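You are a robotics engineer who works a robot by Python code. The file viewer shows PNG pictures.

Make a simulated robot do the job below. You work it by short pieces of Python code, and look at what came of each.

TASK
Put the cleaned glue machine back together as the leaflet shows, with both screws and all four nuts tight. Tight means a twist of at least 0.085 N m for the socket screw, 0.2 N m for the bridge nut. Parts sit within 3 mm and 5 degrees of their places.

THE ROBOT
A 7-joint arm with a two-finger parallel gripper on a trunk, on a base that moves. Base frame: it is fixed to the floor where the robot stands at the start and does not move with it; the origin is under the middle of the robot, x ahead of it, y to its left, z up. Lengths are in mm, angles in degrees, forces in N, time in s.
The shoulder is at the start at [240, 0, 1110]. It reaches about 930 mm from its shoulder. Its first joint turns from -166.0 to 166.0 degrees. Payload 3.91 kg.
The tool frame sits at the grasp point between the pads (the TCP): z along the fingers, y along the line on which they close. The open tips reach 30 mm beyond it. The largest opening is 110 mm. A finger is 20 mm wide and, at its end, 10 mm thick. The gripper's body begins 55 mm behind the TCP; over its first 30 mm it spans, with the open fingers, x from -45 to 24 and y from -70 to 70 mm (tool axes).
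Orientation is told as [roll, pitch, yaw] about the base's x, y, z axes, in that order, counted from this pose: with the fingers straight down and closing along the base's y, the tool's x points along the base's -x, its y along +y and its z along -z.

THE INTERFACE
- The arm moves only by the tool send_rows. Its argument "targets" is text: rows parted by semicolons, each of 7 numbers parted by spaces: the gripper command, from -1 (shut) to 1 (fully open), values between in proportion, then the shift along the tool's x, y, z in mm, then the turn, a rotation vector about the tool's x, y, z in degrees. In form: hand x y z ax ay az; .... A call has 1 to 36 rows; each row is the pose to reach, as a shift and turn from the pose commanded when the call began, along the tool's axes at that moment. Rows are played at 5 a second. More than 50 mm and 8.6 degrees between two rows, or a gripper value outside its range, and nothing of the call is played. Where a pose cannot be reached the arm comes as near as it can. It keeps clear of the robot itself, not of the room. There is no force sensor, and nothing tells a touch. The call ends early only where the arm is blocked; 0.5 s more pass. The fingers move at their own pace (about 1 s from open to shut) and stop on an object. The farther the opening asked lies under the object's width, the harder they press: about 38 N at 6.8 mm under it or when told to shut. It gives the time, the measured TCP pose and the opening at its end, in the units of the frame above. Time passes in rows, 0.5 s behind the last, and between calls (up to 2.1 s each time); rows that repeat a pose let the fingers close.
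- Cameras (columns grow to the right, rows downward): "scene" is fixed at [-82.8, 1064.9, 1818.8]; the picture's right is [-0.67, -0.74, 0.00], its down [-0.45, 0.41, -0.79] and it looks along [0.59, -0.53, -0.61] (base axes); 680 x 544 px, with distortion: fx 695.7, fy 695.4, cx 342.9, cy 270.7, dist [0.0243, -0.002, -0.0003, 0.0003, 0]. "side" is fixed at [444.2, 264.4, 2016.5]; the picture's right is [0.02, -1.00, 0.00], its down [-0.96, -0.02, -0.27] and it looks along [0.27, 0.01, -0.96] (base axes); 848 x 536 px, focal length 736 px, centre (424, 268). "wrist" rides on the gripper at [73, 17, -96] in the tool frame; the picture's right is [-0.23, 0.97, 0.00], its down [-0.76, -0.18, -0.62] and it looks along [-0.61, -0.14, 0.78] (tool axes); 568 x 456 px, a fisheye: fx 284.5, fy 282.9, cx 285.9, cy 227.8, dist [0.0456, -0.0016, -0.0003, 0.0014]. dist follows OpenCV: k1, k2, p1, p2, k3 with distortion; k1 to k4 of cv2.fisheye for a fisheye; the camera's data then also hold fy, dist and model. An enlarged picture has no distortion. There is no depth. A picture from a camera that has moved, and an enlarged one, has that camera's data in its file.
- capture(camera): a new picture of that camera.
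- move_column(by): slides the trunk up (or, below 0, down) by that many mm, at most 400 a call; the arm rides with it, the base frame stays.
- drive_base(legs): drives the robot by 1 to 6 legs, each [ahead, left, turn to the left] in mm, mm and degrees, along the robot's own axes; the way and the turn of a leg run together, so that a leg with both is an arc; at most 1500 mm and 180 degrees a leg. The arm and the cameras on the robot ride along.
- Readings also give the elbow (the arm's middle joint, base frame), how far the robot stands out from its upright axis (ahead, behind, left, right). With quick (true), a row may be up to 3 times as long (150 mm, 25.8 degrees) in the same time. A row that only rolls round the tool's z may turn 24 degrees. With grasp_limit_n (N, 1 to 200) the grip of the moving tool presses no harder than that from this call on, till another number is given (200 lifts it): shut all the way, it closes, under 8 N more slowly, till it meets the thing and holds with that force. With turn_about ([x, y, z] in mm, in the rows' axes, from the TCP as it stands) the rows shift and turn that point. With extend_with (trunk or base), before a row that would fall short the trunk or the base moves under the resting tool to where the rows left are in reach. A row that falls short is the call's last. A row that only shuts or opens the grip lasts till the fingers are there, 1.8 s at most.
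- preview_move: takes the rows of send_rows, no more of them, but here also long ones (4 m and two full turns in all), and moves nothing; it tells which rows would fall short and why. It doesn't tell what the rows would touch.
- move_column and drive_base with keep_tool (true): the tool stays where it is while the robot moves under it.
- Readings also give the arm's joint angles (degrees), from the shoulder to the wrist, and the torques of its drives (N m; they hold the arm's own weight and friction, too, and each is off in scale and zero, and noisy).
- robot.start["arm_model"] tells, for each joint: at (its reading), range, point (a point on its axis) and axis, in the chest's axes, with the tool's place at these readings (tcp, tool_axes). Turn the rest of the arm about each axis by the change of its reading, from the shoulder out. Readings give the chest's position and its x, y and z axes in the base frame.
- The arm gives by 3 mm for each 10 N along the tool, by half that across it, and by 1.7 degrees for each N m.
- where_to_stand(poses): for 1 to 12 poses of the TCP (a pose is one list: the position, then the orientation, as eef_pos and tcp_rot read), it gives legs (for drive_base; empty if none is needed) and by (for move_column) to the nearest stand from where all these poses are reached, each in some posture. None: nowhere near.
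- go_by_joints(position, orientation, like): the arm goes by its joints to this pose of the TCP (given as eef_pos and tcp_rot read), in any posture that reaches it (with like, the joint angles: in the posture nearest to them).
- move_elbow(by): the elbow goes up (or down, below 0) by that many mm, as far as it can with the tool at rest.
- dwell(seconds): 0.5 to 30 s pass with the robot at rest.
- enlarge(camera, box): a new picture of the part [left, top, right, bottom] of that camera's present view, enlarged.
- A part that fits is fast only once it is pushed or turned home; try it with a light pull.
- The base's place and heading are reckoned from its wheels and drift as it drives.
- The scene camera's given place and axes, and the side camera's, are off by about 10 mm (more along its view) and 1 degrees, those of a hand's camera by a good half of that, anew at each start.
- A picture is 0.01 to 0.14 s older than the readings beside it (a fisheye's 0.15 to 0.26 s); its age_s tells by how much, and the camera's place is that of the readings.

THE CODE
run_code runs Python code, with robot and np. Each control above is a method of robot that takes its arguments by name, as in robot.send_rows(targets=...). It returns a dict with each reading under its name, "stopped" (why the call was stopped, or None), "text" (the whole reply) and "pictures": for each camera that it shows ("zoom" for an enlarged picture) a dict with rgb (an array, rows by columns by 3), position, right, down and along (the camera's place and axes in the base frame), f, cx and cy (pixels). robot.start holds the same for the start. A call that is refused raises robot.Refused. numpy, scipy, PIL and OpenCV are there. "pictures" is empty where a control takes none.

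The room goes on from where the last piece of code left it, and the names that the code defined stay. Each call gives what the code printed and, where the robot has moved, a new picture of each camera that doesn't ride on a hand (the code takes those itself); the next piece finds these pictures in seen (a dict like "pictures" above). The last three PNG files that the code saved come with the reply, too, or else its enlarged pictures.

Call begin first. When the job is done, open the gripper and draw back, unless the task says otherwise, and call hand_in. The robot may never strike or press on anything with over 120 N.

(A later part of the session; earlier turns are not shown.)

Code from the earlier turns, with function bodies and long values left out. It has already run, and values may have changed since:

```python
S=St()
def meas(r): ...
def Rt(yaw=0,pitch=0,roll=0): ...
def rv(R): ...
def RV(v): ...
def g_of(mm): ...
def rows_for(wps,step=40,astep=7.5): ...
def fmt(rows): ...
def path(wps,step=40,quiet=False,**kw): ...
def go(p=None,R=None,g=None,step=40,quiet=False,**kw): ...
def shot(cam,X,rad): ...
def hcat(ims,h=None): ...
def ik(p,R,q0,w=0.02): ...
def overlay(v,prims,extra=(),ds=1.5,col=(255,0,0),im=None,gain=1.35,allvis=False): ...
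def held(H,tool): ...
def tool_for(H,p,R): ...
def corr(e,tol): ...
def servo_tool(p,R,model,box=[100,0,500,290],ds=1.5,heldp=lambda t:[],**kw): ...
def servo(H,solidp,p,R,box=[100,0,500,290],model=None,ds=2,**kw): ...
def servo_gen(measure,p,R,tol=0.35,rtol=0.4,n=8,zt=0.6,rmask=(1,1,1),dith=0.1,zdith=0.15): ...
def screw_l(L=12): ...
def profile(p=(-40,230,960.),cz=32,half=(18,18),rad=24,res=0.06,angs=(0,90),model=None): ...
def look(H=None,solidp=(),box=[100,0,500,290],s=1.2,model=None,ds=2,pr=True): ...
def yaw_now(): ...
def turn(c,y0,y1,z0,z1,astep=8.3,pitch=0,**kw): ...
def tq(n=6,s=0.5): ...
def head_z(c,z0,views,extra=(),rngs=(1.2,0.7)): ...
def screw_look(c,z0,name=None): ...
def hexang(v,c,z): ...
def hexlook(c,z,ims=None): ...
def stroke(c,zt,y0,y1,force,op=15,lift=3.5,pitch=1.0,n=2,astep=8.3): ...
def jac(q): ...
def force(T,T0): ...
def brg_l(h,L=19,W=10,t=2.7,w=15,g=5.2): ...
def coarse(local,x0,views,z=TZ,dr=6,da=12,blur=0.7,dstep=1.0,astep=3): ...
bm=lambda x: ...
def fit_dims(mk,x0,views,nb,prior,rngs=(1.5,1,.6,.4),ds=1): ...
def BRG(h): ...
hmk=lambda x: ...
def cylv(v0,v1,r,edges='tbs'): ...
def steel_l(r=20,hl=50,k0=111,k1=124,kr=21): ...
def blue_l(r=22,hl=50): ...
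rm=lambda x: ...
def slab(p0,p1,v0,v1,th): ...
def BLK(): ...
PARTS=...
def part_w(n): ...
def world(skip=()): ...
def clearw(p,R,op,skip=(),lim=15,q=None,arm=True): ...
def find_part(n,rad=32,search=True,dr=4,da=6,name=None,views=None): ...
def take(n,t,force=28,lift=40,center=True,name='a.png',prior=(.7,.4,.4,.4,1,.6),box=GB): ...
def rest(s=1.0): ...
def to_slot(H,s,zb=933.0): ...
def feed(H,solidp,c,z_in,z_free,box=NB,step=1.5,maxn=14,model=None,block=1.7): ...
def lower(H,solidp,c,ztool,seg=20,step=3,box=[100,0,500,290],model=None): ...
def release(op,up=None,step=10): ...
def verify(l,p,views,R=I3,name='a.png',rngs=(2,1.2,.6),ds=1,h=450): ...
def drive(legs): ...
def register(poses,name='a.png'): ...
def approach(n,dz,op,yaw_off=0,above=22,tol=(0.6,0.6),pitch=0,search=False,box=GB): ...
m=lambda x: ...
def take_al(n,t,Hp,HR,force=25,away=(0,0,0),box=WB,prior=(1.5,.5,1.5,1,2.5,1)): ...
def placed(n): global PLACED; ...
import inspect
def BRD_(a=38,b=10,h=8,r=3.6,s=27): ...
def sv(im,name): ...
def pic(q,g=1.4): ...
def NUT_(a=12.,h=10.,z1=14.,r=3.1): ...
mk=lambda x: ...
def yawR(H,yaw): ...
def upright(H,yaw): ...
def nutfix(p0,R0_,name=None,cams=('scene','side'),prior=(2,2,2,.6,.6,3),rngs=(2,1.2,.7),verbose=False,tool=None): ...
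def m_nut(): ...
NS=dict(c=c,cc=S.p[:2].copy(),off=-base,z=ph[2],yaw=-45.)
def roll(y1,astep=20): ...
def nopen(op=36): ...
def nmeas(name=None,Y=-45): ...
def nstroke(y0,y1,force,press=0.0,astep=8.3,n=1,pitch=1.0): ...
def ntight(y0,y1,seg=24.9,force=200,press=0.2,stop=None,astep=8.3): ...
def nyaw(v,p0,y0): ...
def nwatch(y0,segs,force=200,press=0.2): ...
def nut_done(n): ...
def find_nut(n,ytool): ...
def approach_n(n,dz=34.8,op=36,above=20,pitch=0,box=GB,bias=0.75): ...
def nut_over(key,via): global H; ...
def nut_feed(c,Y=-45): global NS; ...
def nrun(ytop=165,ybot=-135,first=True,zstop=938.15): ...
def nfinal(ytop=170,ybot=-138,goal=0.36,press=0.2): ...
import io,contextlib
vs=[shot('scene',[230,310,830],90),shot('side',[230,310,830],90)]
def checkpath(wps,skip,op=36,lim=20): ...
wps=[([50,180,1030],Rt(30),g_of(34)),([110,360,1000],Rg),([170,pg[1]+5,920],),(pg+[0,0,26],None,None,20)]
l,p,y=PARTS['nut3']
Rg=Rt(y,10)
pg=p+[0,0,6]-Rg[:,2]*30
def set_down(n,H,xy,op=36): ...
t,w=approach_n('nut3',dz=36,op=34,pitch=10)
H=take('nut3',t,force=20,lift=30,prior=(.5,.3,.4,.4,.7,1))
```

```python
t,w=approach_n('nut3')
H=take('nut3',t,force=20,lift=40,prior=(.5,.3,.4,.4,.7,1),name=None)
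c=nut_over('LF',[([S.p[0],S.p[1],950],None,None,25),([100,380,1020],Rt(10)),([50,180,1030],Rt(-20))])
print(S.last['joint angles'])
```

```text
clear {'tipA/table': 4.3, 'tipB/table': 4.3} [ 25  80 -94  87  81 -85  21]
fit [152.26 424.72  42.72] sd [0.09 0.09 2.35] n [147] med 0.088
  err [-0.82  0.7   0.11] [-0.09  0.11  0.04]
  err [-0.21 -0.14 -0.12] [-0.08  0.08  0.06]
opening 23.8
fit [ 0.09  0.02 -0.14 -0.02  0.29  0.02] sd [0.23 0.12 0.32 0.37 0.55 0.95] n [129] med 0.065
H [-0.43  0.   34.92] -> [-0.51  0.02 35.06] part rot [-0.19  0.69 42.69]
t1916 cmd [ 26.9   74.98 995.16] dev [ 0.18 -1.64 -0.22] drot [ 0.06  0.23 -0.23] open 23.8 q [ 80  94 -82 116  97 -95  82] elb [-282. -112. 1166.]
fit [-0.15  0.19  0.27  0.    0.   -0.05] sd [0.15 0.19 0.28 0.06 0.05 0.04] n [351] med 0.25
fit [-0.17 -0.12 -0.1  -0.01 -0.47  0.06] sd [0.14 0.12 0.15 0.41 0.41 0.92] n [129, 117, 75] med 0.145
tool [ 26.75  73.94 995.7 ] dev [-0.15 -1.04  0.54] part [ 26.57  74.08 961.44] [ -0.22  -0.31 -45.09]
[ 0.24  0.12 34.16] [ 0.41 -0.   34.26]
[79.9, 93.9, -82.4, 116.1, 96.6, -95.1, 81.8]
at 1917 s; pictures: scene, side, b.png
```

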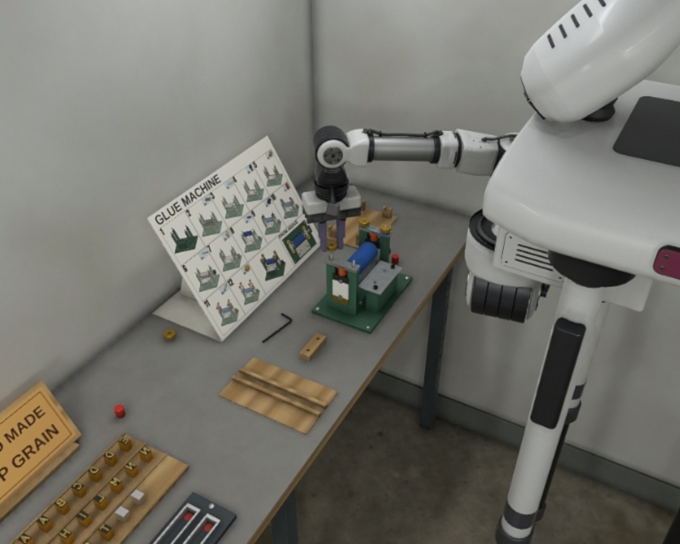

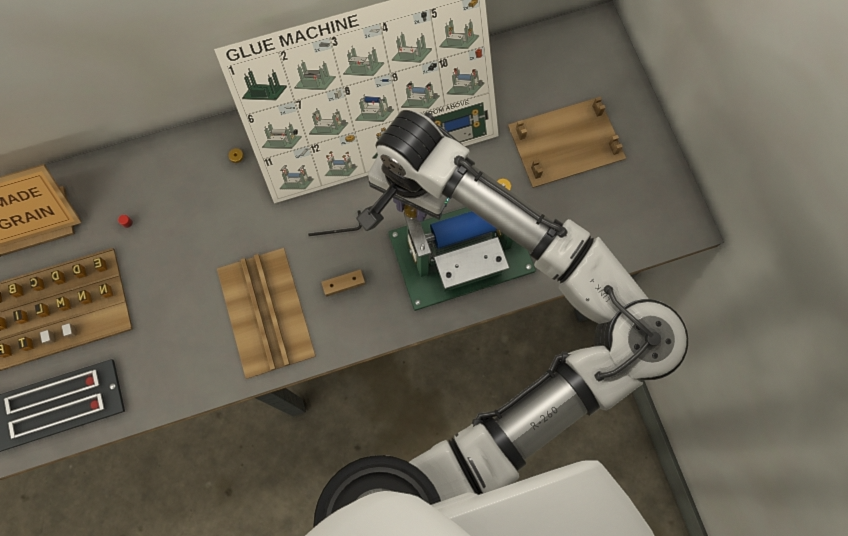

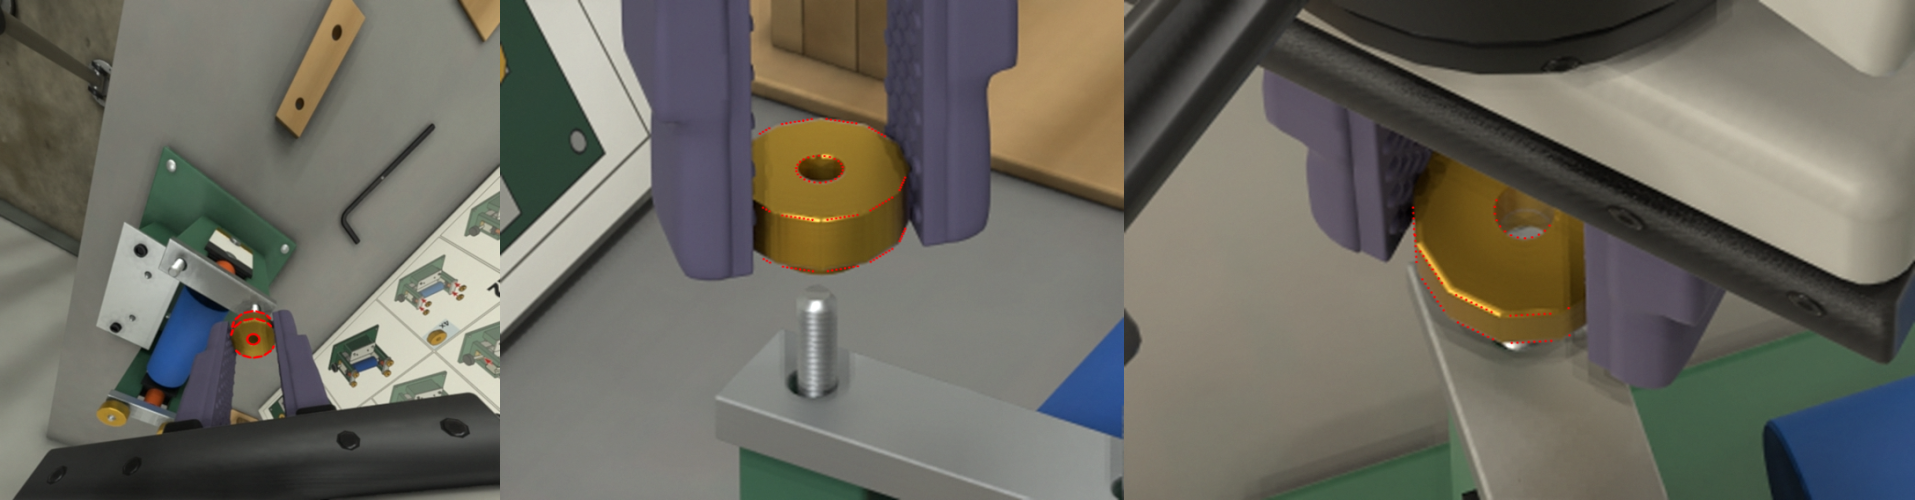

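```python
ok=nut_feed(c); print(ok)
```

```text
err [ 0.56  1.   -5.04] [0.28 0.1  0.  ]
  err [-0.1  -0.78  0.2 ] [-0.   0.1  0. ]
  err [-0.09 -0.78  0.19] [-0.   0.1  0. ]
  err [ 0.28  0.49 -0.55] [-0.   0.1  0. ]
0 nut [  0.67  -0.08 955.54] lag -0.11 [0.34, 13.85, 8.21]
1 nut [ -0.59   0.38 953.29] lag -0.91 [0.26, 14.6, 8.33]
2 nut [ -0.18  -0.45 952.35] lag -0.15 [0.2, 14.36, 8.44]
3 nut [ -0.11  -0.5  951.04] lag -0.02 [0.19, 14.06, 8.57]
4 nut [ -0.15  -0.28 949.22] lag -0.43 [0.04, 13.89, 8.03]
5 nut [  0.09  -0.12 946.58] lag -0.5 [0.24, 13.75, 8.4]
6 nut [ -0.6   -0.49 944.2 ] lag -0.31 [0.18, 14.11, 8.28]
7 nut [  0.27   0.31 943.98] lag 0.6 [0.01, 14.34, 8.36]
8 nut [  0.12   0.29 943.03] lag 0.68 [-0.03, 14.39, 8.58]
9 nut [ -0.03  -0.08 941.23] lag -0.08 [-0.88, 13.81, 8.91]
10 nut [ -0.03  -0.08 941.23] lag 1.02 [-0.77, 13.58, 8.15]
11 nut [ -0.03  -0.08 941.23] lag 2.12 [-1.01, 13.12, 7.4]
{'c': (27, 75.07), 'cc': array([27.51, 75.54]), 'off': np.float64(34.017462984022345), 'z': np.float64(941.2322845204852), 'yaw': -45.0}
True
at 1944 s; pictures: scene, side, a.png
```

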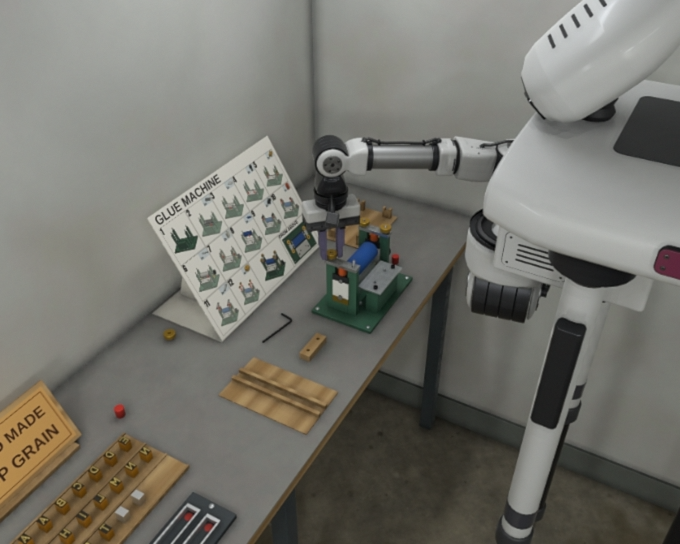

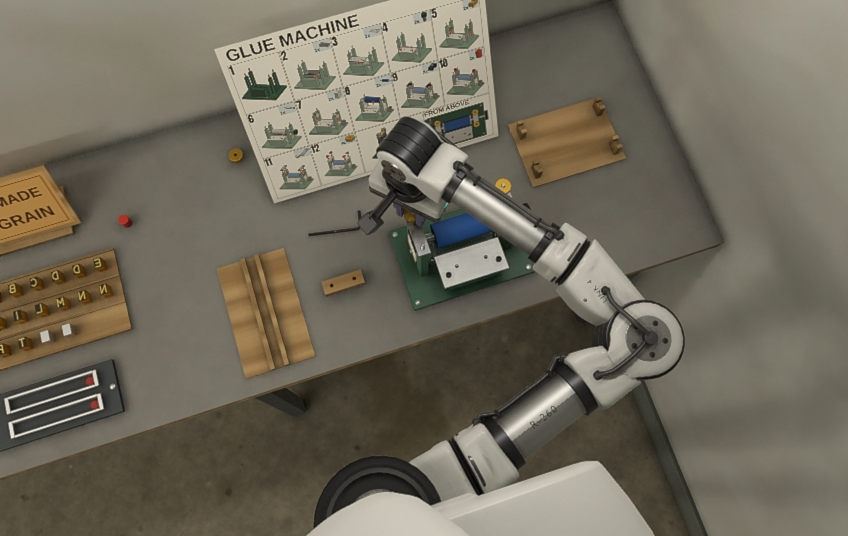

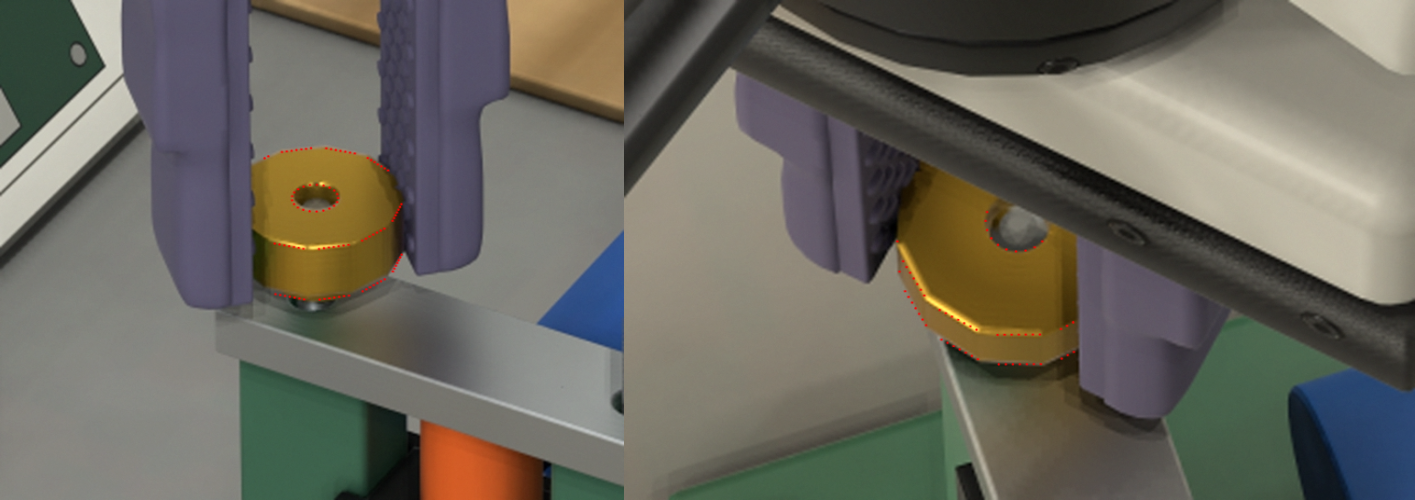

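```python
go(S.p+[0,0,0.6],quiet=True)
nrun(ytop=180,ybot=-120,zstop=938.4)
def nfinal2(ytop,ybot):
    res=nfinal(ytop,ybot,goal=0.36)
    for k in range(2):
        if res=='range': res=nfinal(ytop,ybot,goal=0.36)
    return res
src=inspect.getsource(nfinal).replace("s=12 if max(T[-2:])>0.17 or","s=12 if max(T[-2:])>0.17 or len(T)<4 or")
exec(src,globals())
res=nfinal2(185,-122)
a,vs=nmeas('a.png')
```

```text
nut [-0.2  -0.08] z 941.25 yaw off -6.0 contrast 0.093
stroke 180 -120 F 20 op 24.6 24.3 t7 [-0.05, -0.07] drot [-0.04  0.14 -0.13] tq [-0.27, 13.95, 8.54, 0.24, 0.03, -0.09]
  nut [-0.23 -0.06] z 940.5 yaw off -9.0 contrast 0.086
stroke 180 -120 F 20 op 24.7 23.4 t7 [-0.05, 0.07] drot [-0.26  0.15 -0.53] tq [-1.38, 13.48, 8.36, 1.3, 0.45, 0.42]
  nut [-0.27 -0.13] z 939.72 yaw off 8.0 contrast 0.088
stroke 180 -120 F 20 op 24.3 24.5 t7 [0.01, 0.05] drot [0.14 0.04 0.07] tq [0.78, 13.85, 8.81, 0.76, -0.11, -0.11]
  nut [-0.28 -0.11] z 938.99 yaw off 6.0 contrast 0.087
stroke 180 -120 F 20 op 24.5 24.1 t7 [-0.01, -0.04] drot [ 0.07 -0.27 -0.03] tq [0.16, 13.98, 8.12, 0.43, -0.02, -0.23]
  nut [-0.28 -0.08] z 938.17 yaw off 9.0 contrast 0.077
open: nut yaw 158.7 hand 159.0
  hand 146.7 nut 147.0 t7 0.08 op 24.6 moved 11.7
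  hand 134.7 nut 134.3 t7 0.04 op 24.6 moved 12.7
  hand 110.7 nut 110.3 t7 0.0 op 24.6 moved None
  hand 86.7 nut 86.3 t7 0.08 op 24.6 moved None
  hand 62.7 nut 62.3 t7 0.03 op 24.6 moved None
  hand 38.7 nut 38.3 t7 -0.02 op 24.6 moved None
  hand 14.7 nut 14.3 t7 0.0 op 24.6 moved None
  hand -9.3 nut -9.7 t7 0.07 op 24.6 moved None
  hand -33.3 nut -33.7 t7 0.19 op 24.6 moved None
  hand -45.3 nut -45.1 t7 0.15 op 24.6 moved 11.4
  hand -57.3 nut -56.9 t7 0.08 op 24.6 moved 11.9
  hand -81.3 nut -80.9 t7 0.2 op 24.5 moved None
  hand -93.3 nut -75.1 t7 -0.15 op 22.8 moved -5.8
  hand -105.3 nut -83.1 t7 0.26 op 22.5 moved 8.0
  hand -117.3 nut -95.2 t7 0.19 op 22.5 moved 12.2
range open: nut yaw -95.1
open: nut yaw 174.9 hand 174.86924003839238
  hand 162.9 nut 174.2 t7 0.0 op 23.9 moved 0.7
  hand 150.9 nut 173.1 t7 0.14 op 22.6 moved 1.2
  hand 126.9 nut 149.1 t7 0.43 op 23.1 moved None
  hand 114.9 nut 138.4 t7 0.33 op 23.1 moved 10.7
goal open: nut yaw 138.2
  nut [-0.22 -0.13] z 937.64 yaw off 1.0 contrast 0.109
at 2075 s; pictures: scene, side, b.png, a.png
```

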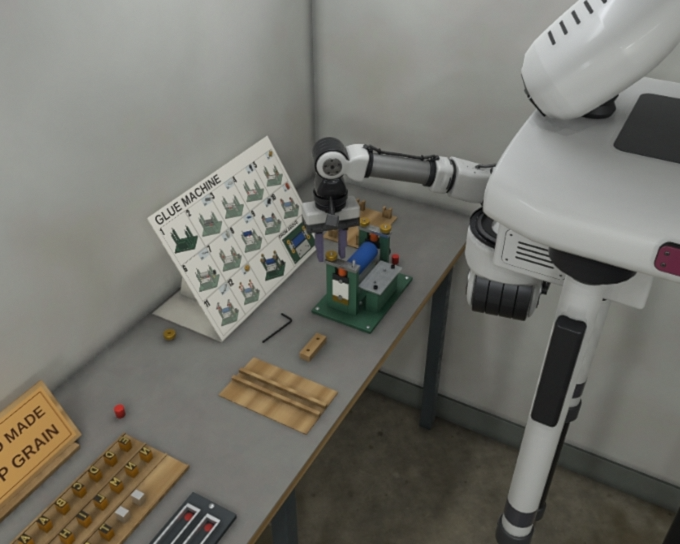

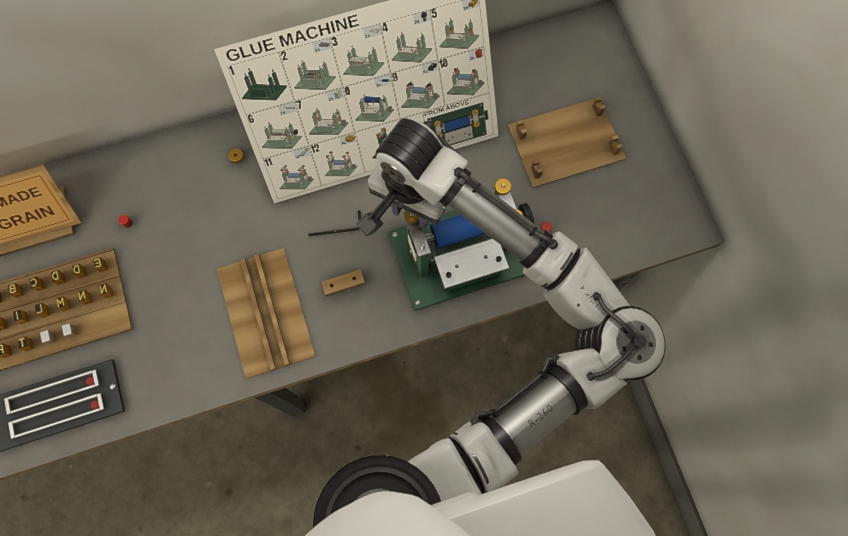

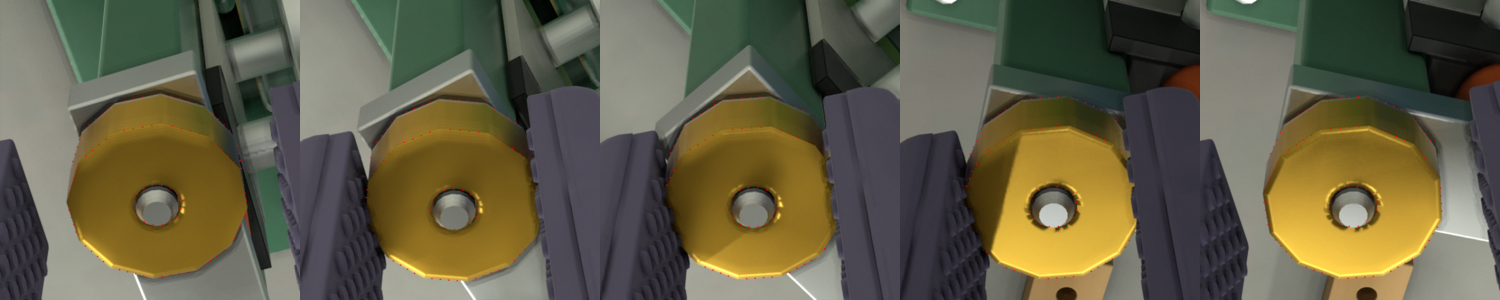

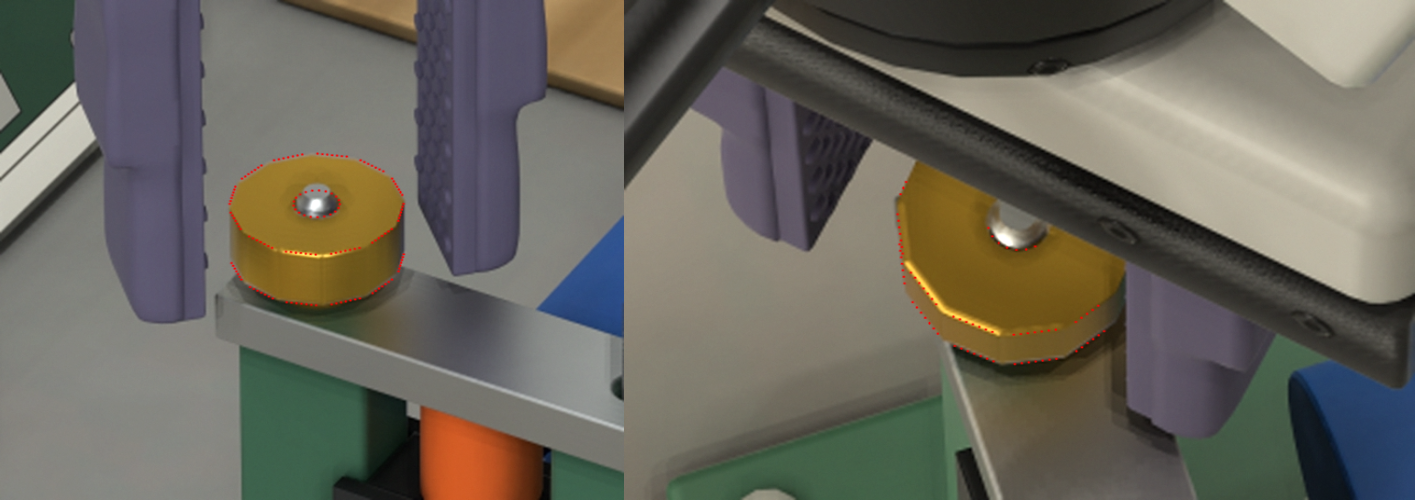

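```python
out=nwatch(NS['yaw']-120,[12,12,12])
```

```text
open: nut yaw 18.4
  hand 6.2 nut 6.9 moved 11.5 of 12 t7 [0.4, 0.26, 0.14] op 23.4
  hand -5.8 nut -4.2 moved 11.1 of 12 t7 [0.41, 0.21, 0.23] op 23.5
  hand -17.8 nut -5.9 moved 1.7 of 12 t7 [0.23, 0.18, 0.14] op 24.5
open: nut yaw -5.6
at 2088 s; pictures: scene, side, a.png
```

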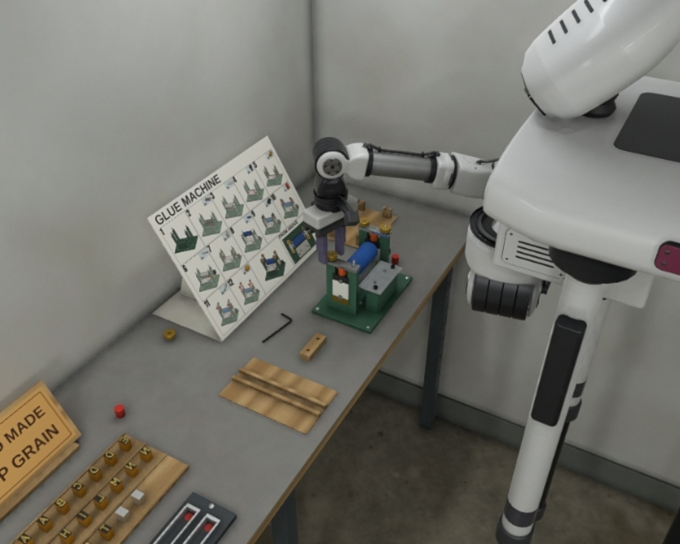

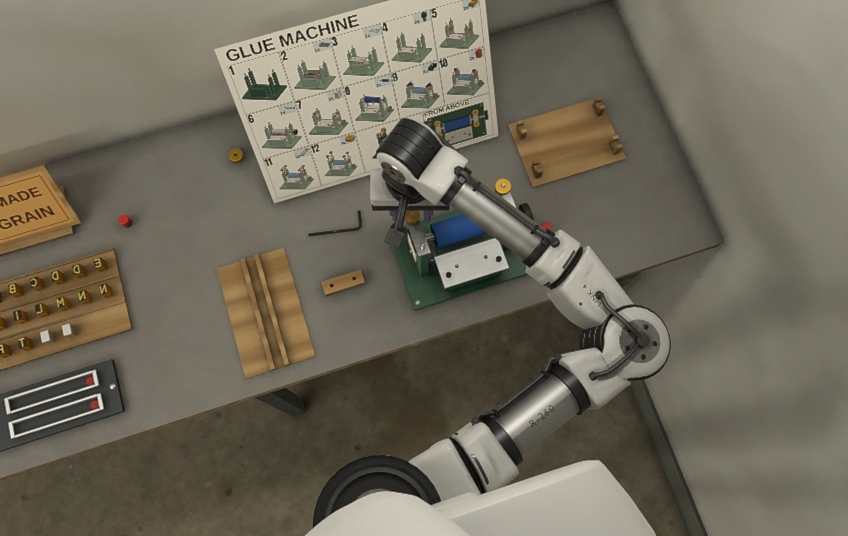

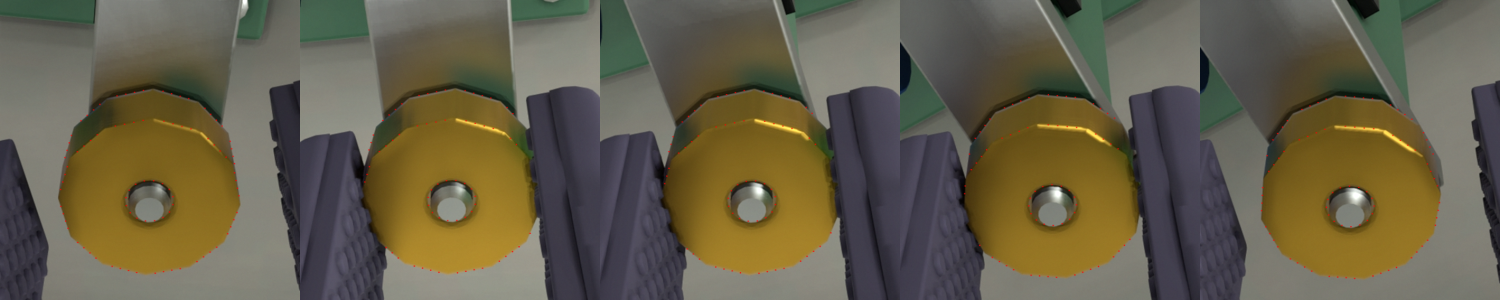

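```python
nut_done('nut3')
path([(S.p+[0,0,14],None,None,4),([S.p[0],S.p[1],1030],None,None,20)],quiet=True); roll(0)
l,p,y=PARTS['nut4']; Rg=Rt(-90,-20); pg=p+[0,0,8]-Rg[:,2]*30
wps=[([60,250,1030],Rt(-30),g_of(34)),([130,400,980],Rt(-80,-10)),([220,410,900],Rg),([pg[0],pg[1]+40,880],None,None,25),(pg+[0,5,26],None,None,15)]
checkpath(wps,['nut4'],34,lim=40); path(wps); rest(1.2)
find_nut('nut4',-90)
l,p,y=PARTS['nut4']; Rg=Rt(y,-20); pg=p+[0,0,8]-Rg[:,2]*30; clearw(pg,Rg,34,['nut4'],lim=35); clearw(pg+[0,0,30],Rg,34,['nut4'],lim=35)
```

```text
worst {'fore/wallB': 36.0, 'wristj/wallB': 31.0, 'tipA/table': 29.8, 'tipB/table': 29.8, 'sidebox/leaf': 32.9} [   8.   91. -110.   49.   89.  -89.  131.]
t2096 cmd [280.   340.26 860.49] dev [ 0.11 -0.47 -0.75] drot [0.3  0.09 0.13] open 33.6 q [   8   91 -110   48   89  -88  130] elb [ -15.  223. 1130.]
fit [280.39 323.37 -85.39] sd [0.09 0.1  2.52] n [170] med 0.123
clear {'tipA/table': 3.8, 'tipA/leaf': 26.9, 'fingA/table': 32.3, 'tipB/table': 3.8, 'tipB/leaf': 30.4, 'fingB/table': 32.3, 'sidebox/leaf': 27.5} [   9   89 -111   50   87  -85  127]
clear {'tipA/table': 33.8, 'tipB/table': 33.8, 'sidebox/leaf': 24.0} [  10   92 -110   52   88  -87  128]
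at 2097 s; pictures: scene, side, a.png
```

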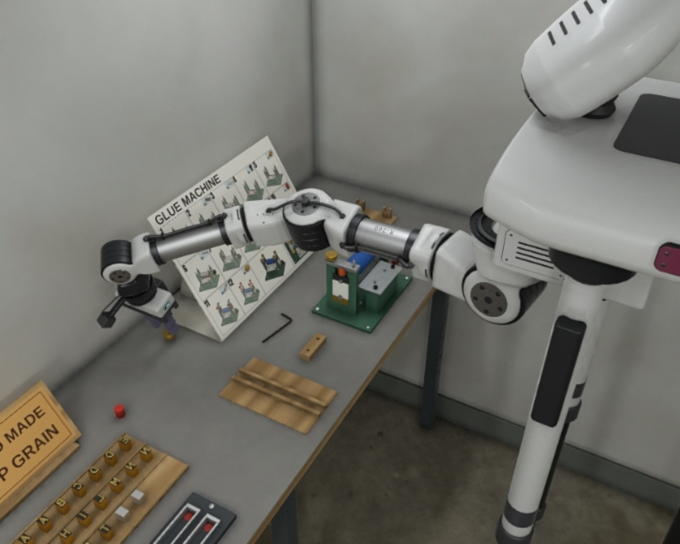

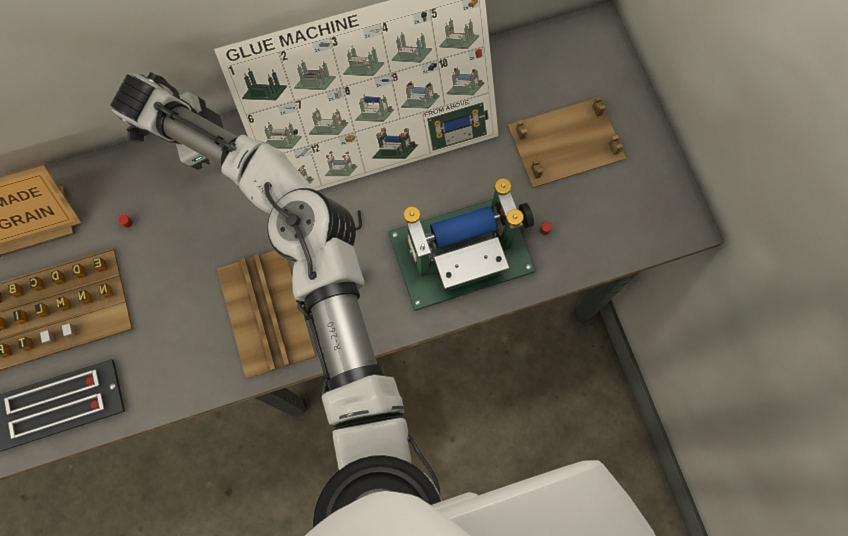

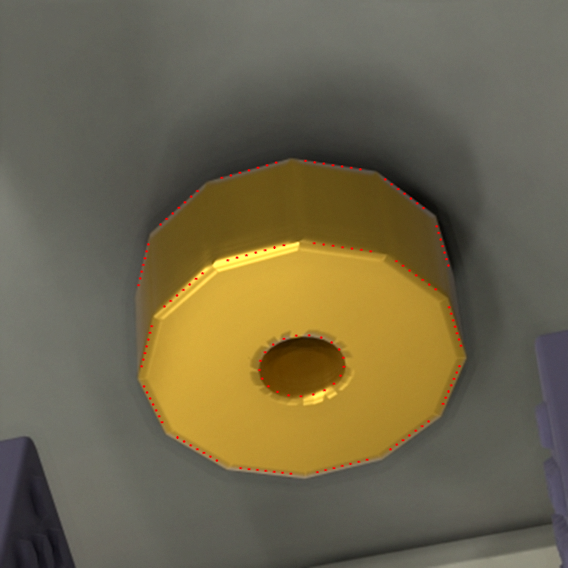

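```python
t,w=approach_n('nut4',dz=37.5,op=34,pitch=-20,bias=-0.5)
H=take('nut4',t,force=20,lift=25,prior=(.5,.3,.4,.4,.7,1),name='b.png')
path([([250,390,S.p[2]],None,None,20)],quiet=True)
set_down('nut4',H,(160,425))
wps=[([155,425,875],Rt(-60,-8)),([160,425,865],Rt(10))]
checkpath(wps,['nut4'],36); path(wps,quiet=True); rest(1.2)
find_nut('nut4',10)
```

```text
clear {'tipA/table': 3.3, 'tipB/table': 3.3} [   9   89 -111   50   87  -85  127]
fit [280.55 323.67 -85.6 ] sd [0.09 0.11 2.52] n [147] med 0.096
  err [0.13 0.95 0.68] [-0.3  -0.16 -0.25]
  err [ 0.16  0.76 -0.19] [0.15 0.08 0.32]
  err [-0.23 -0.45 -0.05] [0.15 0.07 0.33]
opening 24.0
fit [ 0.12  0.01 -0.11  0.07  0.27  0.01] sd [0.34 0.14 0.27 0.36 0.49 0.97] n [132] med 0.106
H [ 2.78 -0.   37.23] -> [ 2.7   0.01 37.37] part rot [  0.24   0.18 -85.63]
dev z -1.226638851624216
down [ 1.92 -0.9   0.76] [-0.13, 18.74, 7.17, 0.01, -0.08, -0.43, -0.01]
worst {} [ 23.  88. -98.  86.  89. -82.  53.]
fit [160.76 427.12   4.75] sd [0.07 0.07 2.  ] n [163] med 0.02
at 2124 s; pictures: scene, side, b.png, a.png
```

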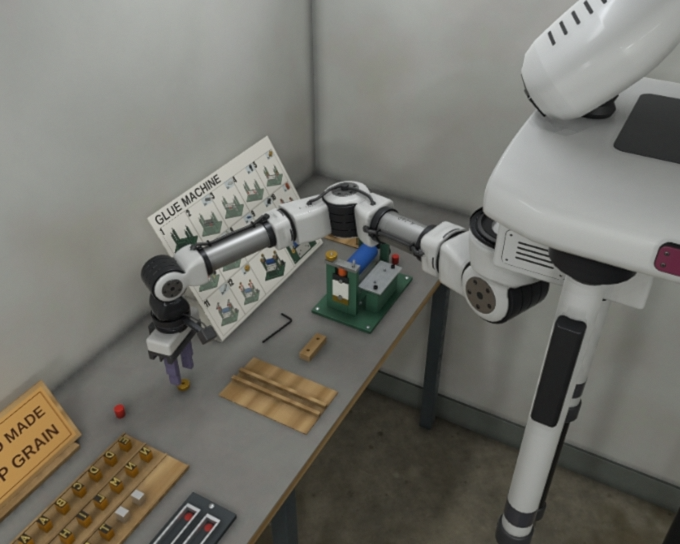

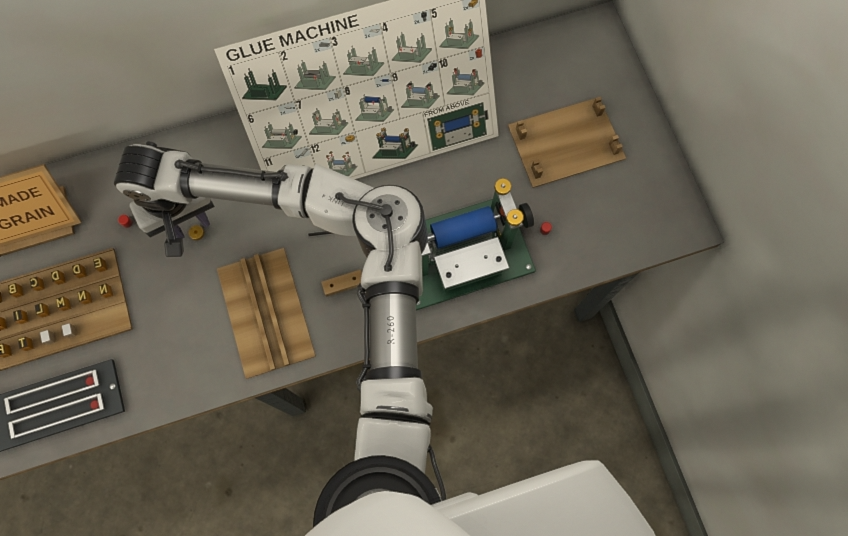

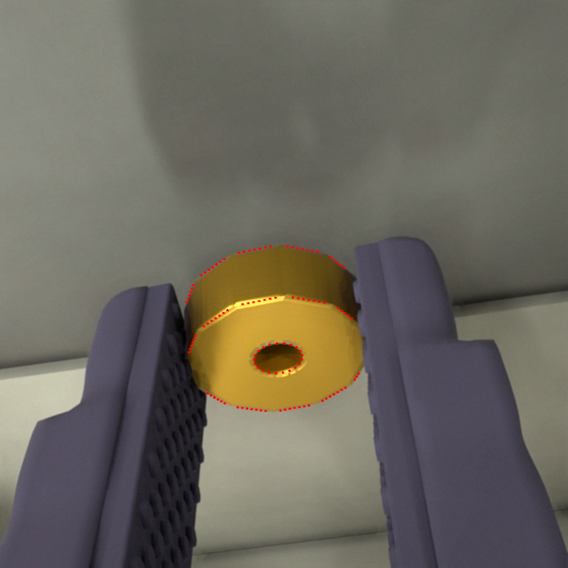

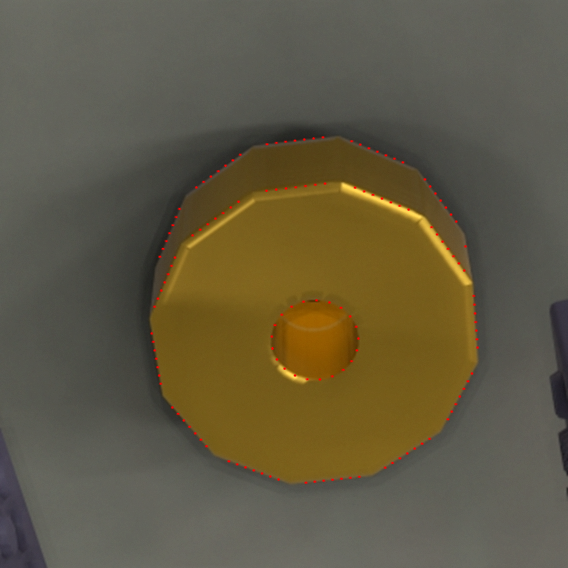

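```python
t,w=approach_n('nut4')
H=take('nut4',t,force=20,lift=40,prior=(.5,.3,.4,.4,.7,1),name=None)
c=nut_over('LN',[([S.p[0],S.p[1],950],None,None,25),([100,380,1020],Rt(0)),([40,180,1030],Rt(-20))])
print(S.last['joint angles'])
```

```text
clear {'tipA/table': 4.3, 'tipB/table': 4.3} [ 23  83 -97  84  84 -82  57]
fit [161.55 426.88   4.42] sd [0.08 0.08 2.18] n [147] med 0.046
  err [-0.81 -0.03  0.04] [-0.06  0.22  0.18]
  err [ 0.28 -0.52  0.08] [ 0.12 -0.22 -0.25]
  err [-0.38  0.65  0.18] [-0.33 -0.44  0.28]
  err [ 0.28 -0.14  0.22] [-0.12  0.13 -0.29]
opening 23.6
fit [ 0.1   0.06 -0.16 -0.04  0.18  0.  ] sd [0.24 0.13 0.32 0.37 0.58 0.96] n [127] med 0.101
H [-0.93 -0.   34.58] -> [-1.03  0.06 34.74] part rot [0.06 0.05 4.36]
t2144 cmd [-27.5   75.23 994.83] dev [-0.04  0.77 -2.19] drot [0.33 0.12 0.07] open 23.2 q [ 88  90 -81 126  96 -97  84] elb [-328. -120. 1150.]
fit [-0.86  0.01 -0.18  0.03  0.03 -0.06] sd [0.16 0.18 0.31 0.06 0.05 0.05] n [430] med 0.318
fit [-0.2   0.01  0.38  0.02 -0.04 -0.27] sd [0.15 0.13 0.15 0.43 0.43 0.94] n [123, 109, 63] med 0.187
tool [-28.68  75.44 993.54] dev [-1.18  0.22 -1.29] part [-28.31  75.65 960.09] [  0.35   0.11 -45.47]
[-0.28  0.16 33.84] [-0.09  0.17 33.45]
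[87.6, 90.4, -80.8, 126.1, 95.8, -96.8, 83.7]
at 2146 s; pictures: scene, side, b.png
```

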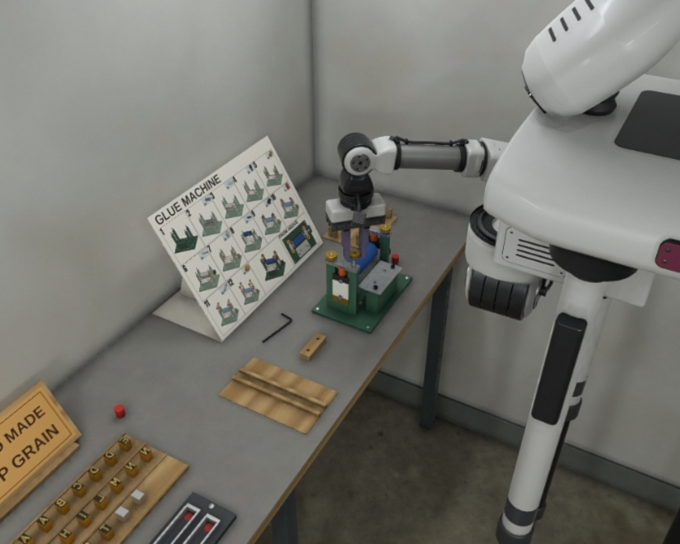

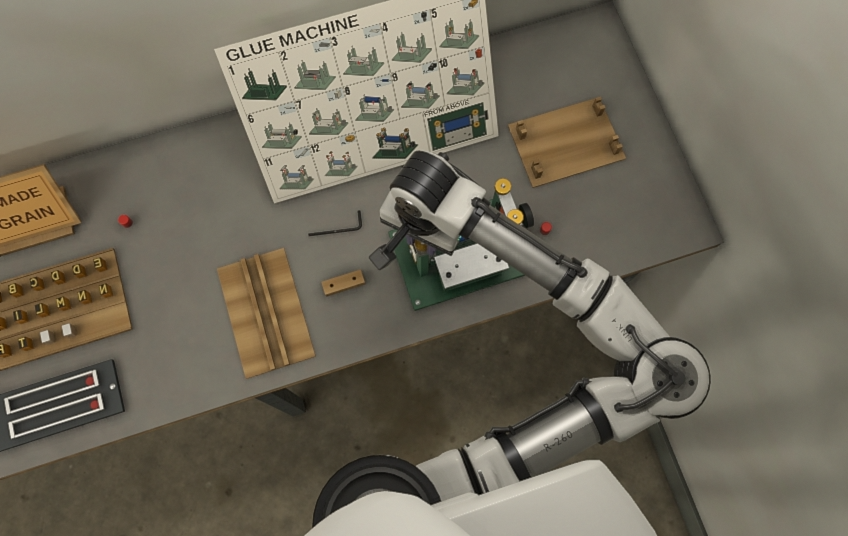

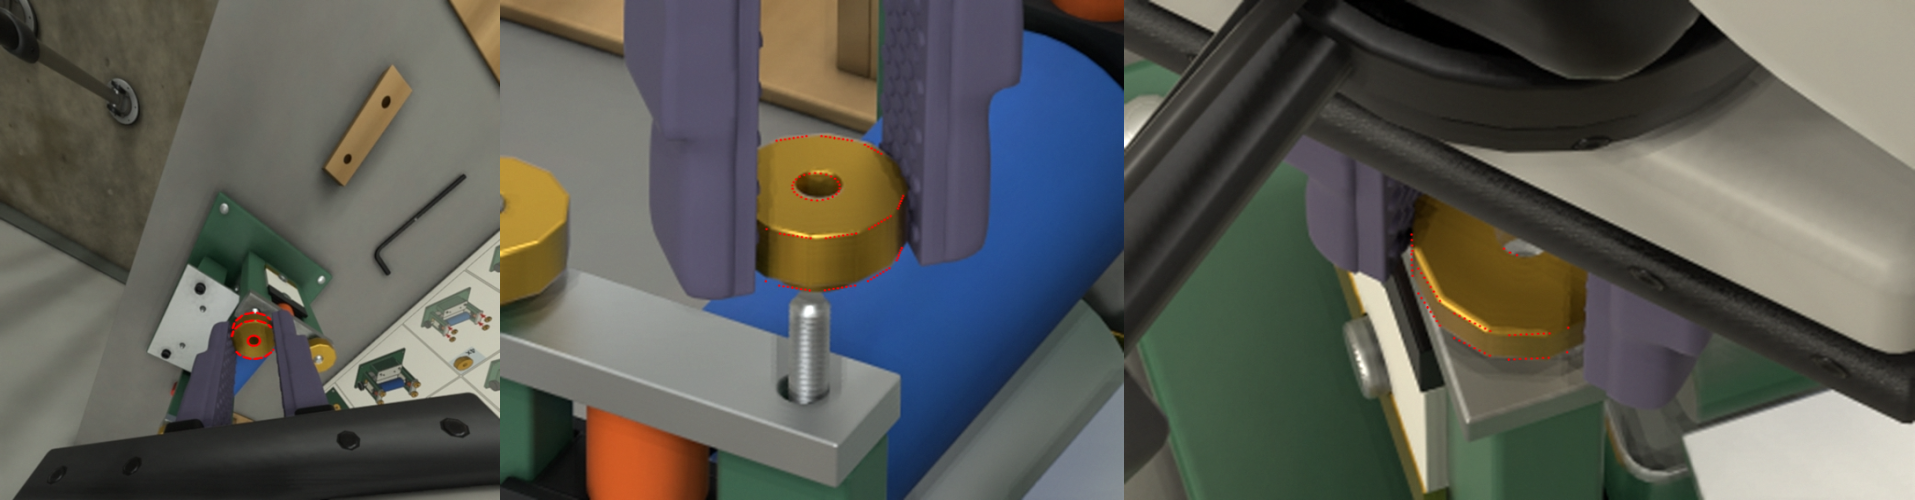

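```python
ok=nut_feed(c); print(ok)
if ok:
    go(S.p+[0,0,0.4],quiet=True)
    nrun(ytop=180,ybot=-120,zstop=938.4)
```

```text
err [ 1.42 -0.6  -3.76] [-0.32 -0.07 -0.  ]
  err [-0.35  0.4   0.2 ] [ 0.11  0.21 -0.  ]
0 nut [  0.82  -1.28 955.06] lag 0.16 [-0.03, 13.22, 7.74]
1 nut [  0.35  -0.43 953.97] lag 0.39 [0.06, 13.01, 7.64]
2 nut [  0.39  -0.49 952.57] lag 0.26 [0.15, 13.14, 7.62]
3 nut [ -0.16   0.39 951.17] lag 0.19 [0.29, 13.16, 7.96]
4 nut [ -0.16   0.39 950.09] lag 0.48 [-0.22, 12.96, 7.68]
5 nut [ -0.13   0.35 948.89] lag 0.6 [0.02, 12.59, 8.13]
6 nut [  0.01   0.16 946.  ] lag 0.12 [0.07, 13.23, 7.91]
7 nut [ -0.01   0.2  943.52] lag 0.13 [0.21, 13.3, 7.85]
8 nut [ -0.15   0.04 941.74] lag -0.57 [-0.72, 12.78, 8.35]
9 nut [ -0.14   0.04 941.74] lag 0.53 [-0.58, 12.45, 7.34]
10 nut [ -0.13   0.04 941.73] lag 1.62 [0.04, 12.26, 6.64]
{'c': (-27, 75.07), 'cc': array([-27.02,  75.89]), 'off': np.float64(34.26276517366034), 'z': np.float64(941.7256383682436), 'yaw': -45.0}
False
at 2167 s; pictures: scene, side, a.png
```

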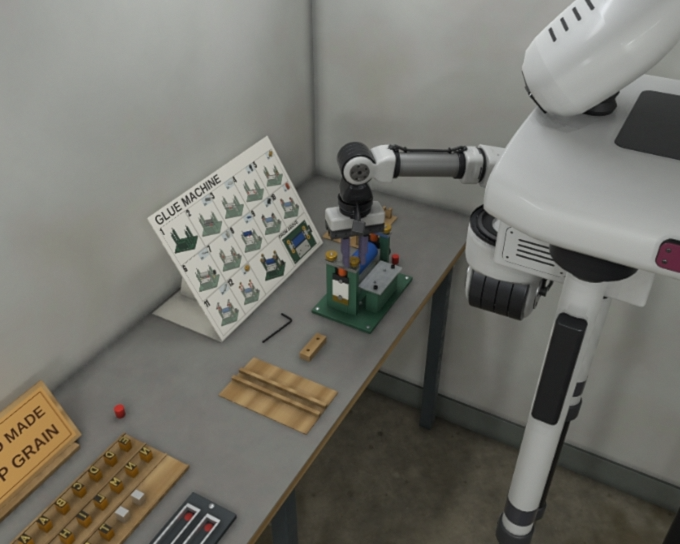

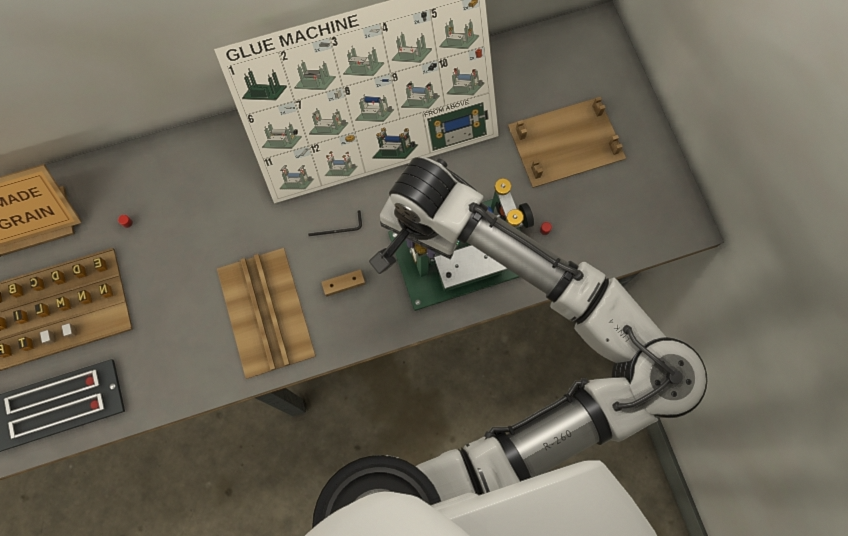

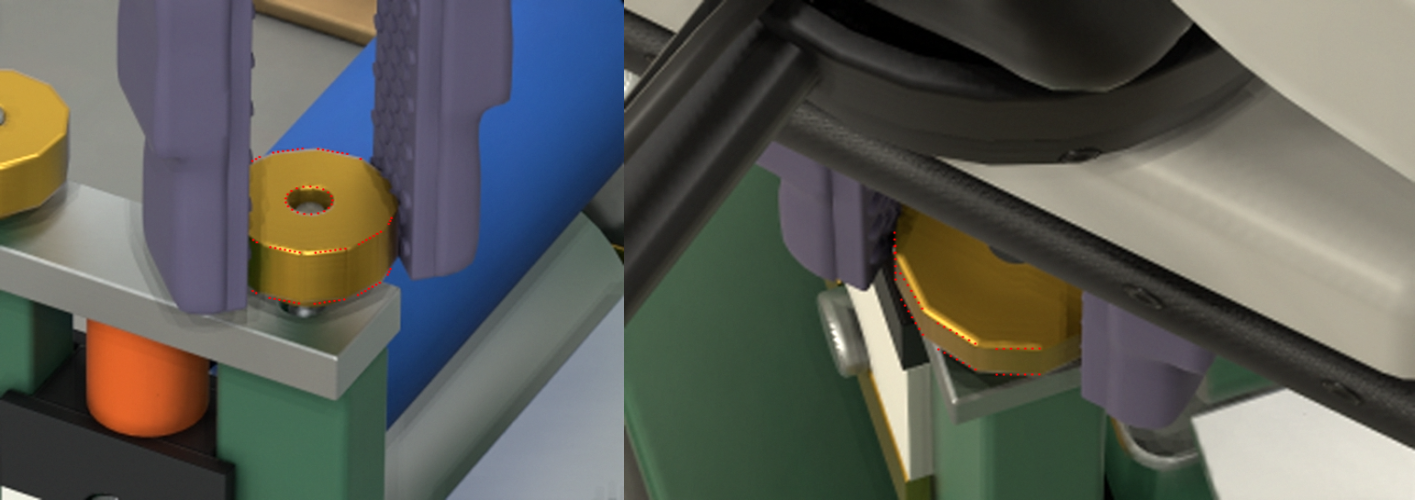

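```python
go(S.p+[0,0,0.3],quiet=True)
nrun(ytop=180,ybot=-120,zstop=938.4)
```

```text
nut [-0.34  0.08] z 941.63 yaw off -11.0 contrast 0.061
stroke 180 -120 F 20 op 24.4 23.2 t7 [0.05, 0.02] drot [ 0.4  -0.11 -0.13] tq [1.97, 13.65, 7.18, -0.66, 0.44, -1.51]
  nut [-0.32 -0.01] z 940.74 yaw off 8.0 contrast 0.089
stroke 180 -120 F 20 op 24.5 24.2 t7 [0.08, 0.0] drot [ 0.3  -0.29 -0.23] tq [-0.03, 12.0, 6.52, -1.21, 0.09, -0.18]
  nut [-0.29 -0.06] z 939.82 yaw off 3.0 contrast 0.092
stroke 180 -120 F 20 op 24.6 23.2 t7 [0.03, 0.1] drot [ 0.09 -0.05 -0.43] tq [1.23, 12.49, 6.64, -0.7, 0.29, -1.08]
  nut [-0.32  0.08] z 939.15 yaw off -10.0 contrast 0.074
stroke 180 -120 F 20 op 24.0 24.3 t7 [-0.07, 0.04] drot [-0.17  0.1  -0.33] tq [-0.85, 12.19, 7.06, -0.42, 0.61, -0.14]
  nut [-0.3   0.05] z 938.31 yaw off -10.0 contrast 0.099
at 2250 s; pictures: scene, side, a.png
```

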